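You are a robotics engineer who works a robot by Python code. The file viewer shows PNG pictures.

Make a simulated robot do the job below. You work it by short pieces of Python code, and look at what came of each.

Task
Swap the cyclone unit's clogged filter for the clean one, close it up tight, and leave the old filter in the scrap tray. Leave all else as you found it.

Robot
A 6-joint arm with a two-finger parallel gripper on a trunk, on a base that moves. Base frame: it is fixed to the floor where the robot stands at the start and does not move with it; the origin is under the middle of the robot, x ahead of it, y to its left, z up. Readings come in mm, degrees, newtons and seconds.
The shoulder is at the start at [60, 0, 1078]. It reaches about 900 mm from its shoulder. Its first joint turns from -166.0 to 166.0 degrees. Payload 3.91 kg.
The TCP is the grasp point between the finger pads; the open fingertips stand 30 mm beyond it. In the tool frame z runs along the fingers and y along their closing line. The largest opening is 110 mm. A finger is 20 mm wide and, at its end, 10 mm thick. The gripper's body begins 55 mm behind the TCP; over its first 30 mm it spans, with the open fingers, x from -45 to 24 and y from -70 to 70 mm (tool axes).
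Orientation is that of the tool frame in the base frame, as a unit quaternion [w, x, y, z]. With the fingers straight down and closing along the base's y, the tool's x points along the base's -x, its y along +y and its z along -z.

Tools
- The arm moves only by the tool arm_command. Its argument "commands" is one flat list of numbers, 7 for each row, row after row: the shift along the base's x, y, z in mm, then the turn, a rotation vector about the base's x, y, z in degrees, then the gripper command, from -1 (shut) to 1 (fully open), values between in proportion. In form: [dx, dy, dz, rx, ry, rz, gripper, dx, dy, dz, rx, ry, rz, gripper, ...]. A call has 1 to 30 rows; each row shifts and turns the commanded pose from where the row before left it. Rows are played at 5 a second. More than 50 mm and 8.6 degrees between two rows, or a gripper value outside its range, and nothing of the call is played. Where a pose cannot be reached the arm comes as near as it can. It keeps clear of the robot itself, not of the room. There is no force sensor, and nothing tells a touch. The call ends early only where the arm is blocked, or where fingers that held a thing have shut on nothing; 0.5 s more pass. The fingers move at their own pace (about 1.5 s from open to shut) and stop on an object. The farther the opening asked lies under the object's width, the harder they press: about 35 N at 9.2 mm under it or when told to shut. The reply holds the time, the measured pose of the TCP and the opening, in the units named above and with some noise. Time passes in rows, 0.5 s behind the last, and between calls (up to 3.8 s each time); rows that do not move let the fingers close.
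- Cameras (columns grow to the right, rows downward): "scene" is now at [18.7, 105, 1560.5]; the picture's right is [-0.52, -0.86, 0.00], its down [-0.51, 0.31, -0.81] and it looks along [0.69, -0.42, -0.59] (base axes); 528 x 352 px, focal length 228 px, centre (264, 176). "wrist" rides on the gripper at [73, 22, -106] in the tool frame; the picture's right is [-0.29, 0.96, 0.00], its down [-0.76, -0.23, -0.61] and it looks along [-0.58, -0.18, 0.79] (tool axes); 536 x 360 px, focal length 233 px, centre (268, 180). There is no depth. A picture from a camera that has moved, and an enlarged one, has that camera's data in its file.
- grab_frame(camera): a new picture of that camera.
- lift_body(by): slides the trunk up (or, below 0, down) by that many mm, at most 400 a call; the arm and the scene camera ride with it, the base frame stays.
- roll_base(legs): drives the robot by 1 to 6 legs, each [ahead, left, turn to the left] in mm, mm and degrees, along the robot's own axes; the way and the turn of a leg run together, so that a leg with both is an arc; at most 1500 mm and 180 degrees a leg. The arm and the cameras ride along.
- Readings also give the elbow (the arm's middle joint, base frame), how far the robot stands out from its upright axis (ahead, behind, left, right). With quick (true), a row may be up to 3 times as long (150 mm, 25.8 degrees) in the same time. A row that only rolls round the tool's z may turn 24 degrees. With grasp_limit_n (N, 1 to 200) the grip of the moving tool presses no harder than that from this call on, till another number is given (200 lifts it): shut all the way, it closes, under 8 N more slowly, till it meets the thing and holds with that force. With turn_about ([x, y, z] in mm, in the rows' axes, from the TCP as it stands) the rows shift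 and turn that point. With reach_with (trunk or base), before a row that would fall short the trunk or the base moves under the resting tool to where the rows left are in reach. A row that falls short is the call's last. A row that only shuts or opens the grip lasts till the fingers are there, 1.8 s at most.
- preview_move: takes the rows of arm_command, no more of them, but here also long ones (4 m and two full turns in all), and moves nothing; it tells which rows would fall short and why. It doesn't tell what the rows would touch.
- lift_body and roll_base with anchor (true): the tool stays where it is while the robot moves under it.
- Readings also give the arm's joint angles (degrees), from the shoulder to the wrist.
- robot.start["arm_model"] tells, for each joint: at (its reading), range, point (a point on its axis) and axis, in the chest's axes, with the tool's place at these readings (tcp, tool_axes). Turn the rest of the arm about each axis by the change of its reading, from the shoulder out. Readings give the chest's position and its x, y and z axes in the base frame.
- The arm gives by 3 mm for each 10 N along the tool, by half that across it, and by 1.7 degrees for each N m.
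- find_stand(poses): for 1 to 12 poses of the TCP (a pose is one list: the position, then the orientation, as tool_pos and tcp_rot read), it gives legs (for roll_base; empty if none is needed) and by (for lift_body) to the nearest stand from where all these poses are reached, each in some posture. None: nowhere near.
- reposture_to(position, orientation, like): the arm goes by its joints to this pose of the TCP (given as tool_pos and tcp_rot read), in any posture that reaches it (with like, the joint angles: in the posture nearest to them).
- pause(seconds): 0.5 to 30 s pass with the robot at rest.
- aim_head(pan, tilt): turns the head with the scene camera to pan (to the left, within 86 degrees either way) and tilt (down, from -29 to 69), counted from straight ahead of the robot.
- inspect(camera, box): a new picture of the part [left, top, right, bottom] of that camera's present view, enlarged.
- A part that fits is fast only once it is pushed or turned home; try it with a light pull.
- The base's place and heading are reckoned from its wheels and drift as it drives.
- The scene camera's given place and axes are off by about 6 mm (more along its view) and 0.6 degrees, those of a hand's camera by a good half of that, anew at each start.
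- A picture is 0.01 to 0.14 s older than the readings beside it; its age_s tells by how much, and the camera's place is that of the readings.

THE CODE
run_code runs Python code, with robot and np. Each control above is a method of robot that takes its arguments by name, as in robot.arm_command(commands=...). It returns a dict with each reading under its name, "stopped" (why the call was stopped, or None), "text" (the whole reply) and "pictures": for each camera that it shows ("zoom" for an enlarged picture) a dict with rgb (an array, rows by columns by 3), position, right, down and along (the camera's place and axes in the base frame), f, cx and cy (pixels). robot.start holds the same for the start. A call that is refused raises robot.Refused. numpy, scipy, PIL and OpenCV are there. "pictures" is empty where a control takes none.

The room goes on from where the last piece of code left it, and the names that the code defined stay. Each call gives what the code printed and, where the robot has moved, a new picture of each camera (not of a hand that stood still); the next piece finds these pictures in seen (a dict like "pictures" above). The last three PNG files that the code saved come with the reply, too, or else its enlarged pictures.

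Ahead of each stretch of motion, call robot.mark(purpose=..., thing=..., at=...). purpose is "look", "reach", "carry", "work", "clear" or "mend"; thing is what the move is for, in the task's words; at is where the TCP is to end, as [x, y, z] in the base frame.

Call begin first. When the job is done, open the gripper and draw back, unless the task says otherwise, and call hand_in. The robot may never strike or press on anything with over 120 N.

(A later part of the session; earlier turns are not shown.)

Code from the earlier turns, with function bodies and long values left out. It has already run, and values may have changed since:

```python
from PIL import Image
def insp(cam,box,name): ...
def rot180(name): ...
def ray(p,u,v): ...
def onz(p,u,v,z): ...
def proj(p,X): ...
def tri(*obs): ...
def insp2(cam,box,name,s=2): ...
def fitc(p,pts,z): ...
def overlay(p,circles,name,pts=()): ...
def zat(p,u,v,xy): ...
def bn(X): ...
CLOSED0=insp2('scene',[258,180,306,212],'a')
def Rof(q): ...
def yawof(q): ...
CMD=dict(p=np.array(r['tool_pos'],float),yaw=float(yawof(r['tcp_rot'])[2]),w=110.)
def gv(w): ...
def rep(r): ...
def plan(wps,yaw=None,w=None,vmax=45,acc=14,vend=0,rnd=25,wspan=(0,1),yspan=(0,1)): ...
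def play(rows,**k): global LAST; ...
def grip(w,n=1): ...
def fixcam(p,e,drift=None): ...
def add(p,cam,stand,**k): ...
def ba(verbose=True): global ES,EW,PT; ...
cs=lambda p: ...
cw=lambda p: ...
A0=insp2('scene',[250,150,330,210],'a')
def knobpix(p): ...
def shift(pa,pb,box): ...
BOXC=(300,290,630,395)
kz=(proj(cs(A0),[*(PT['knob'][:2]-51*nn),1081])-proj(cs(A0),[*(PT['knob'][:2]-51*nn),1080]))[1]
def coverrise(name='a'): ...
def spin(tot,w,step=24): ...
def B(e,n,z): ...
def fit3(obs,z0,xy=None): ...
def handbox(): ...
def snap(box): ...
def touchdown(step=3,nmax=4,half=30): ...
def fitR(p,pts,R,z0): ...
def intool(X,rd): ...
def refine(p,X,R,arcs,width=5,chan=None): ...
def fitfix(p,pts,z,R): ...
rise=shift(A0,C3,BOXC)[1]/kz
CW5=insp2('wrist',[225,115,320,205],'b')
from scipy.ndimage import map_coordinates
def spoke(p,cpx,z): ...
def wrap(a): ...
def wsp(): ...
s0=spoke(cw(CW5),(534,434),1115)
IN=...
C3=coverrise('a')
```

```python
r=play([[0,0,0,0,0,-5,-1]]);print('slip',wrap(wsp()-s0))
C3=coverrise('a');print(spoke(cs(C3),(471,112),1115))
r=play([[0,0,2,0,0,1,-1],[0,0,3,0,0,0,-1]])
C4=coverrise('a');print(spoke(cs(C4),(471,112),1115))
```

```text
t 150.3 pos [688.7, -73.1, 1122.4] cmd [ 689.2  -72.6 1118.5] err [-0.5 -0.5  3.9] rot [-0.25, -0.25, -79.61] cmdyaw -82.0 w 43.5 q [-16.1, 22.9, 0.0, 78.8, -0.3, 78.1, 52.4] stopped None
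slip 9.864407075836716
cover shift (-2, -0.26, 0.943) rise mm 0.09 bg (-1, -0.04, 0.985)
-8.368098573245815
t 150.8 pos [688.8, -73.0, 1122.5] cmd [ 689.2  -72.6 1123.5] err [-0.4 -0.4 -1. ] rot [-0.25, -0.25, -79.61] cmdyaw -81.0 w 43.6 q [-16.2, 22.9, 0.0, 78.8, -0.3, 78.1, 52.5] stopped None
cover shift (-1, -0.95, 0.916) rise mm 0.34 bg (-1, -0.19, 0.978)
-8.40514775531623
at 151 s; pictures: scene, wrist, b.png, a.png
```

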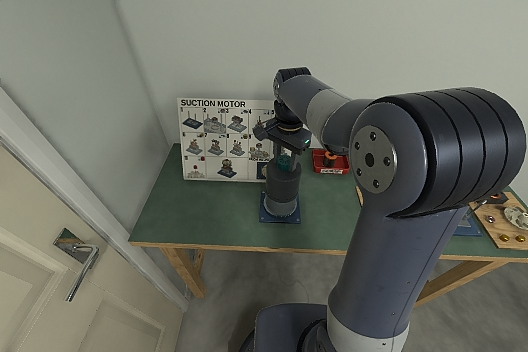

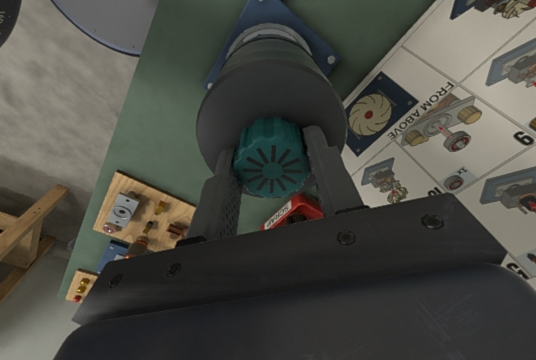

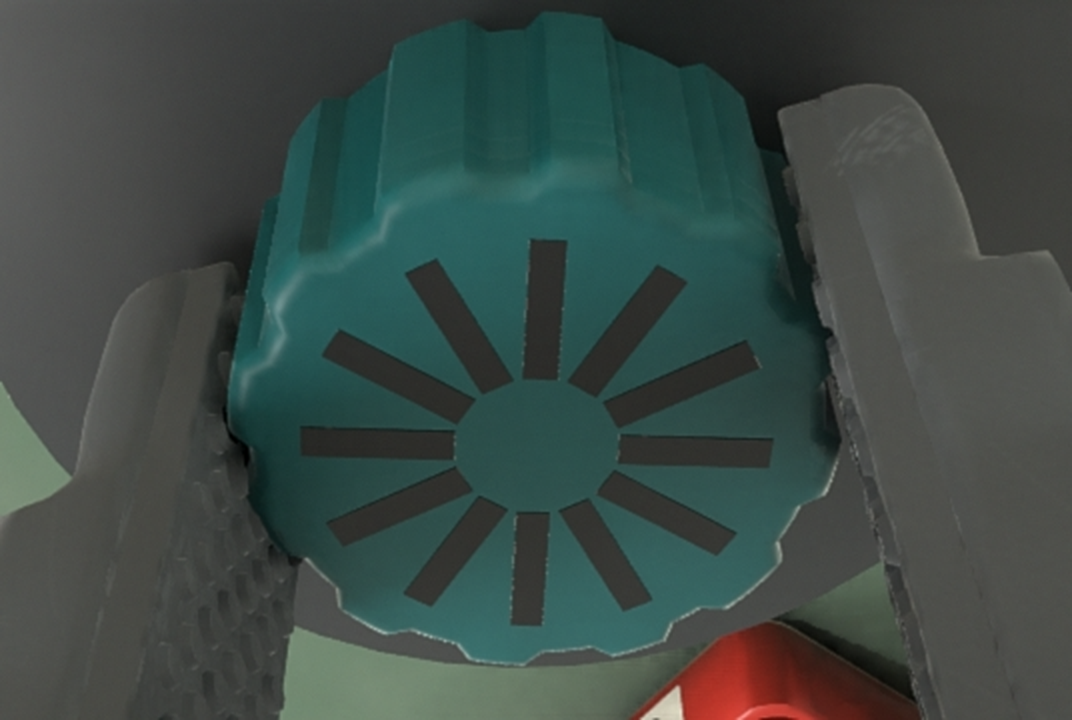

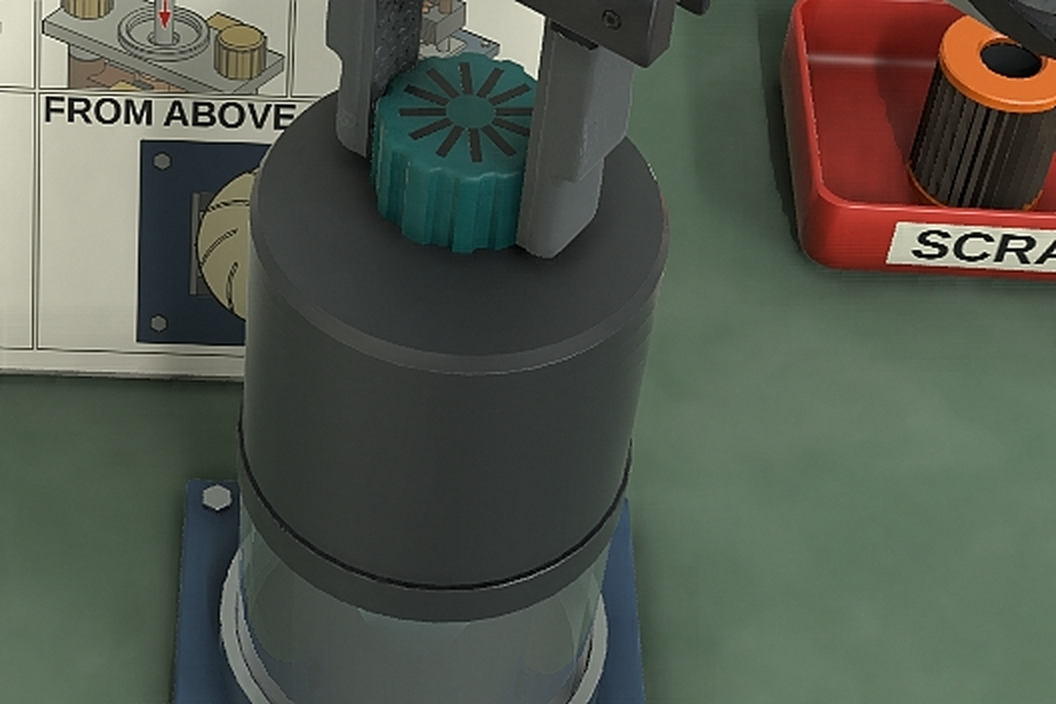

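```python
tgt=B(330,450,1260)
robot.mark(purpose='clear',thing='cyclone unit cover',at=list(tgt))
r=play(grip(66))
r=play(plan([[689.2,-72.6,1220],tgt],w=110,rnd=55,vmax=35,acc=10,wspan=(.1,.7)))
C5=coverrise('a');print(spoke(cs(C5),(471,112),1115))
b=insp2('scene',[258,180,306,212],'b')
Image.fromarray(np.vstack([CLOSED0['rgb'][:560],b['rgb'][:560]])).save('b.png')
c=insp2('scene',[165,90,385,255],'c')
```

```text
t 151.6 pos [690.1, -73.3, 1126.0] cmd [ 689.2  -72.6 1123.5] err [ 0.9 -0.7  2.5] rot [-0.37, -0.12, -80.59] cmdyaw -81.0 w 66.3 q [-16.2, 22.9, 0.0, 78.2, -0.3, 78.7, 53.5] stopped None
t 154.3 pos [554.5, -65.4, 1261.6] cmd [ 554.2  -65.6 1260. ] err [0.3 0.2 1.6] rot [0.0, 0.25, -80.51] cmdyaw -81.0 w 109.9 q [-6.1, 2.2, 0.0, 78.7, 0.0, 99.3, 43.4] stopped None
cover shift (1, -1.85, 0.737) rise mm 0.67 bg (-1, -0.11, 0.979)
-8.299167617071928
at 154 s; pictures: scene, wrist, a.png, b.png, c.png
```

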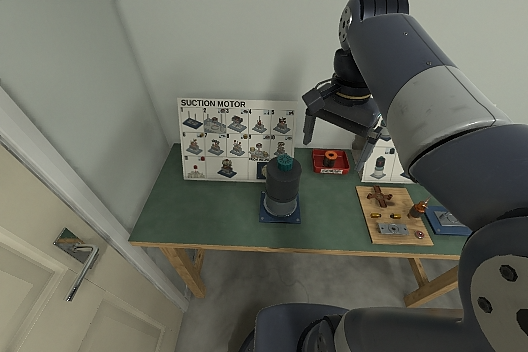

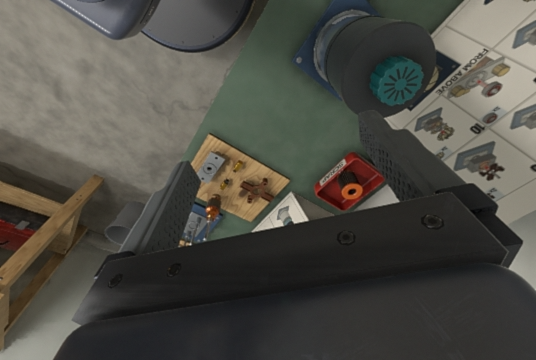

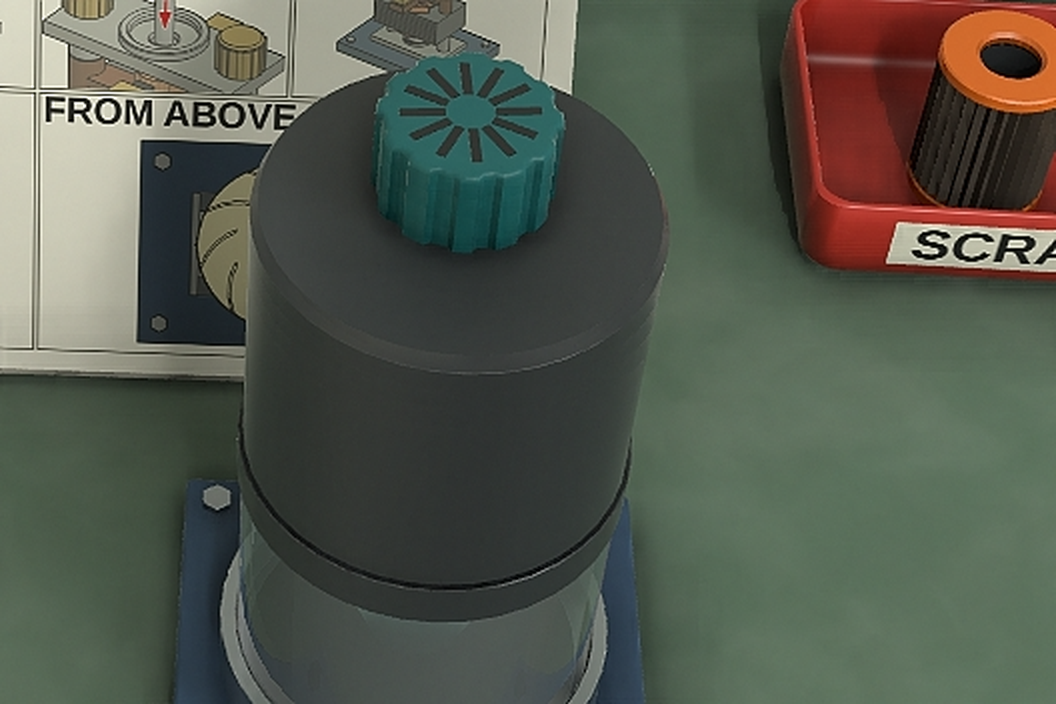

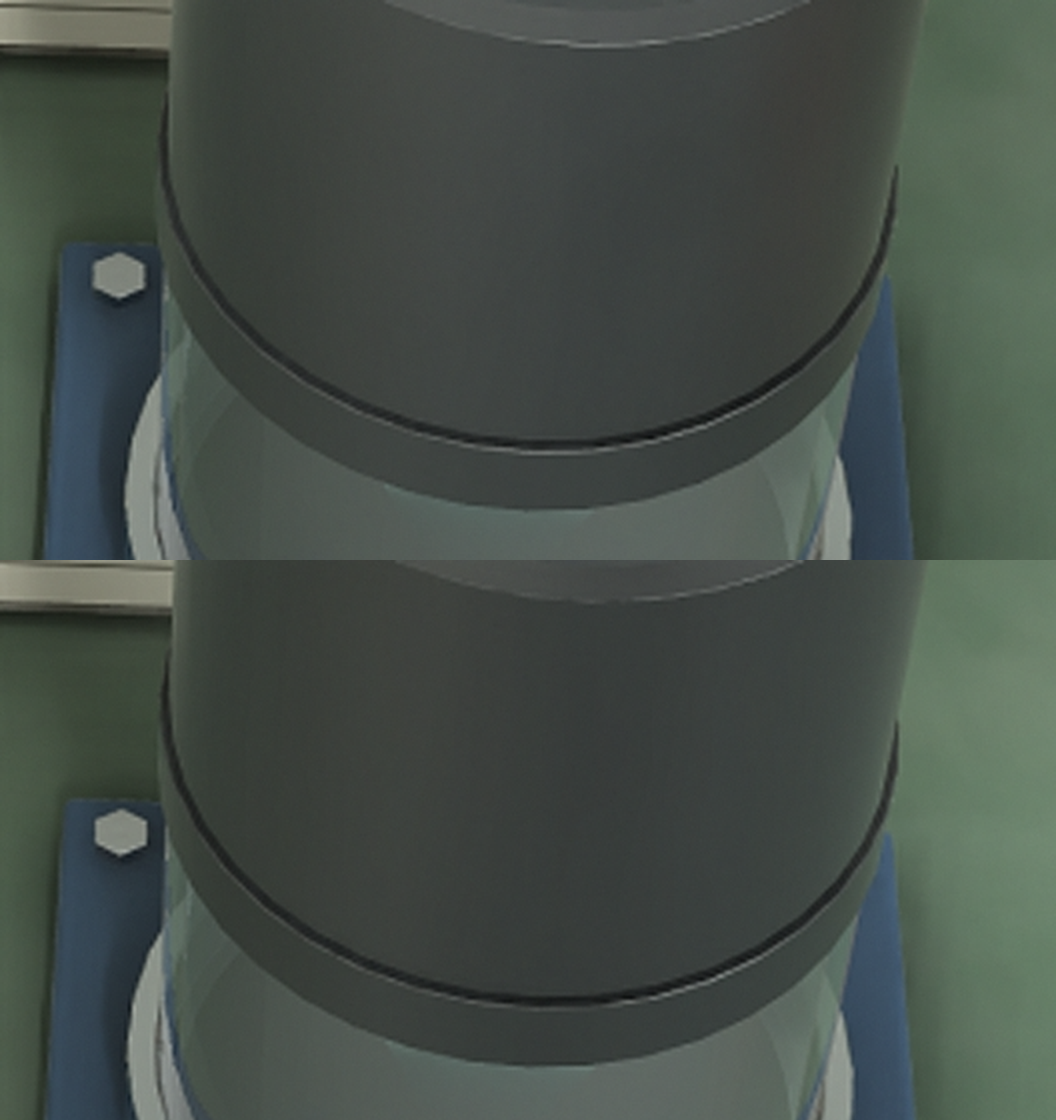

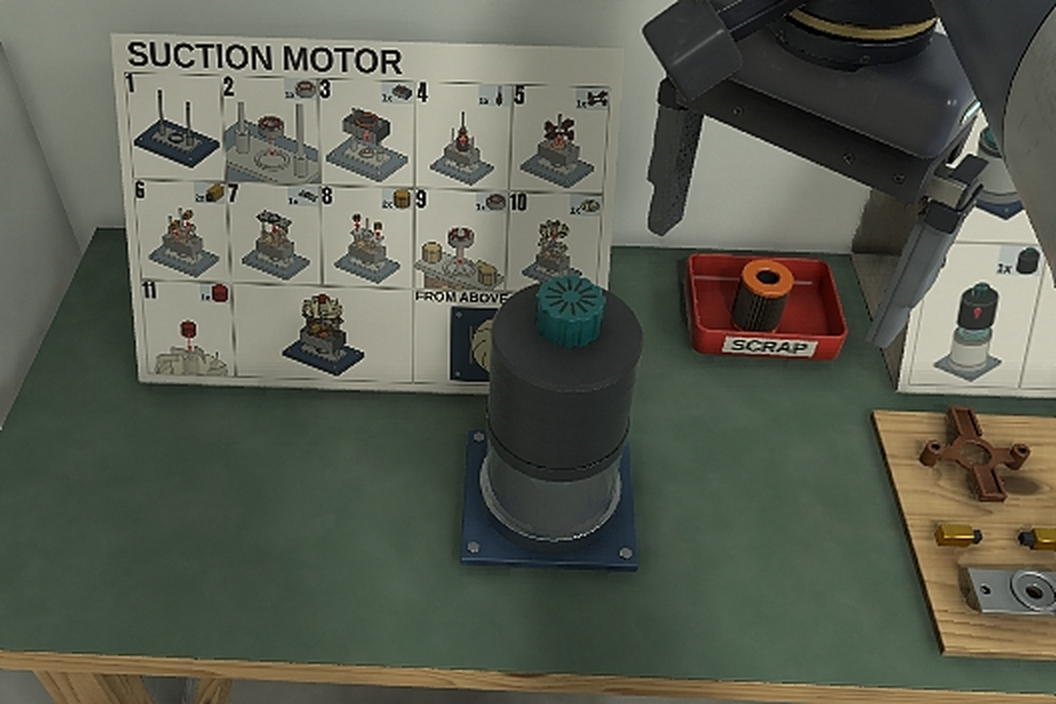

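Request:
hand_in()

```text
Handed in.
```

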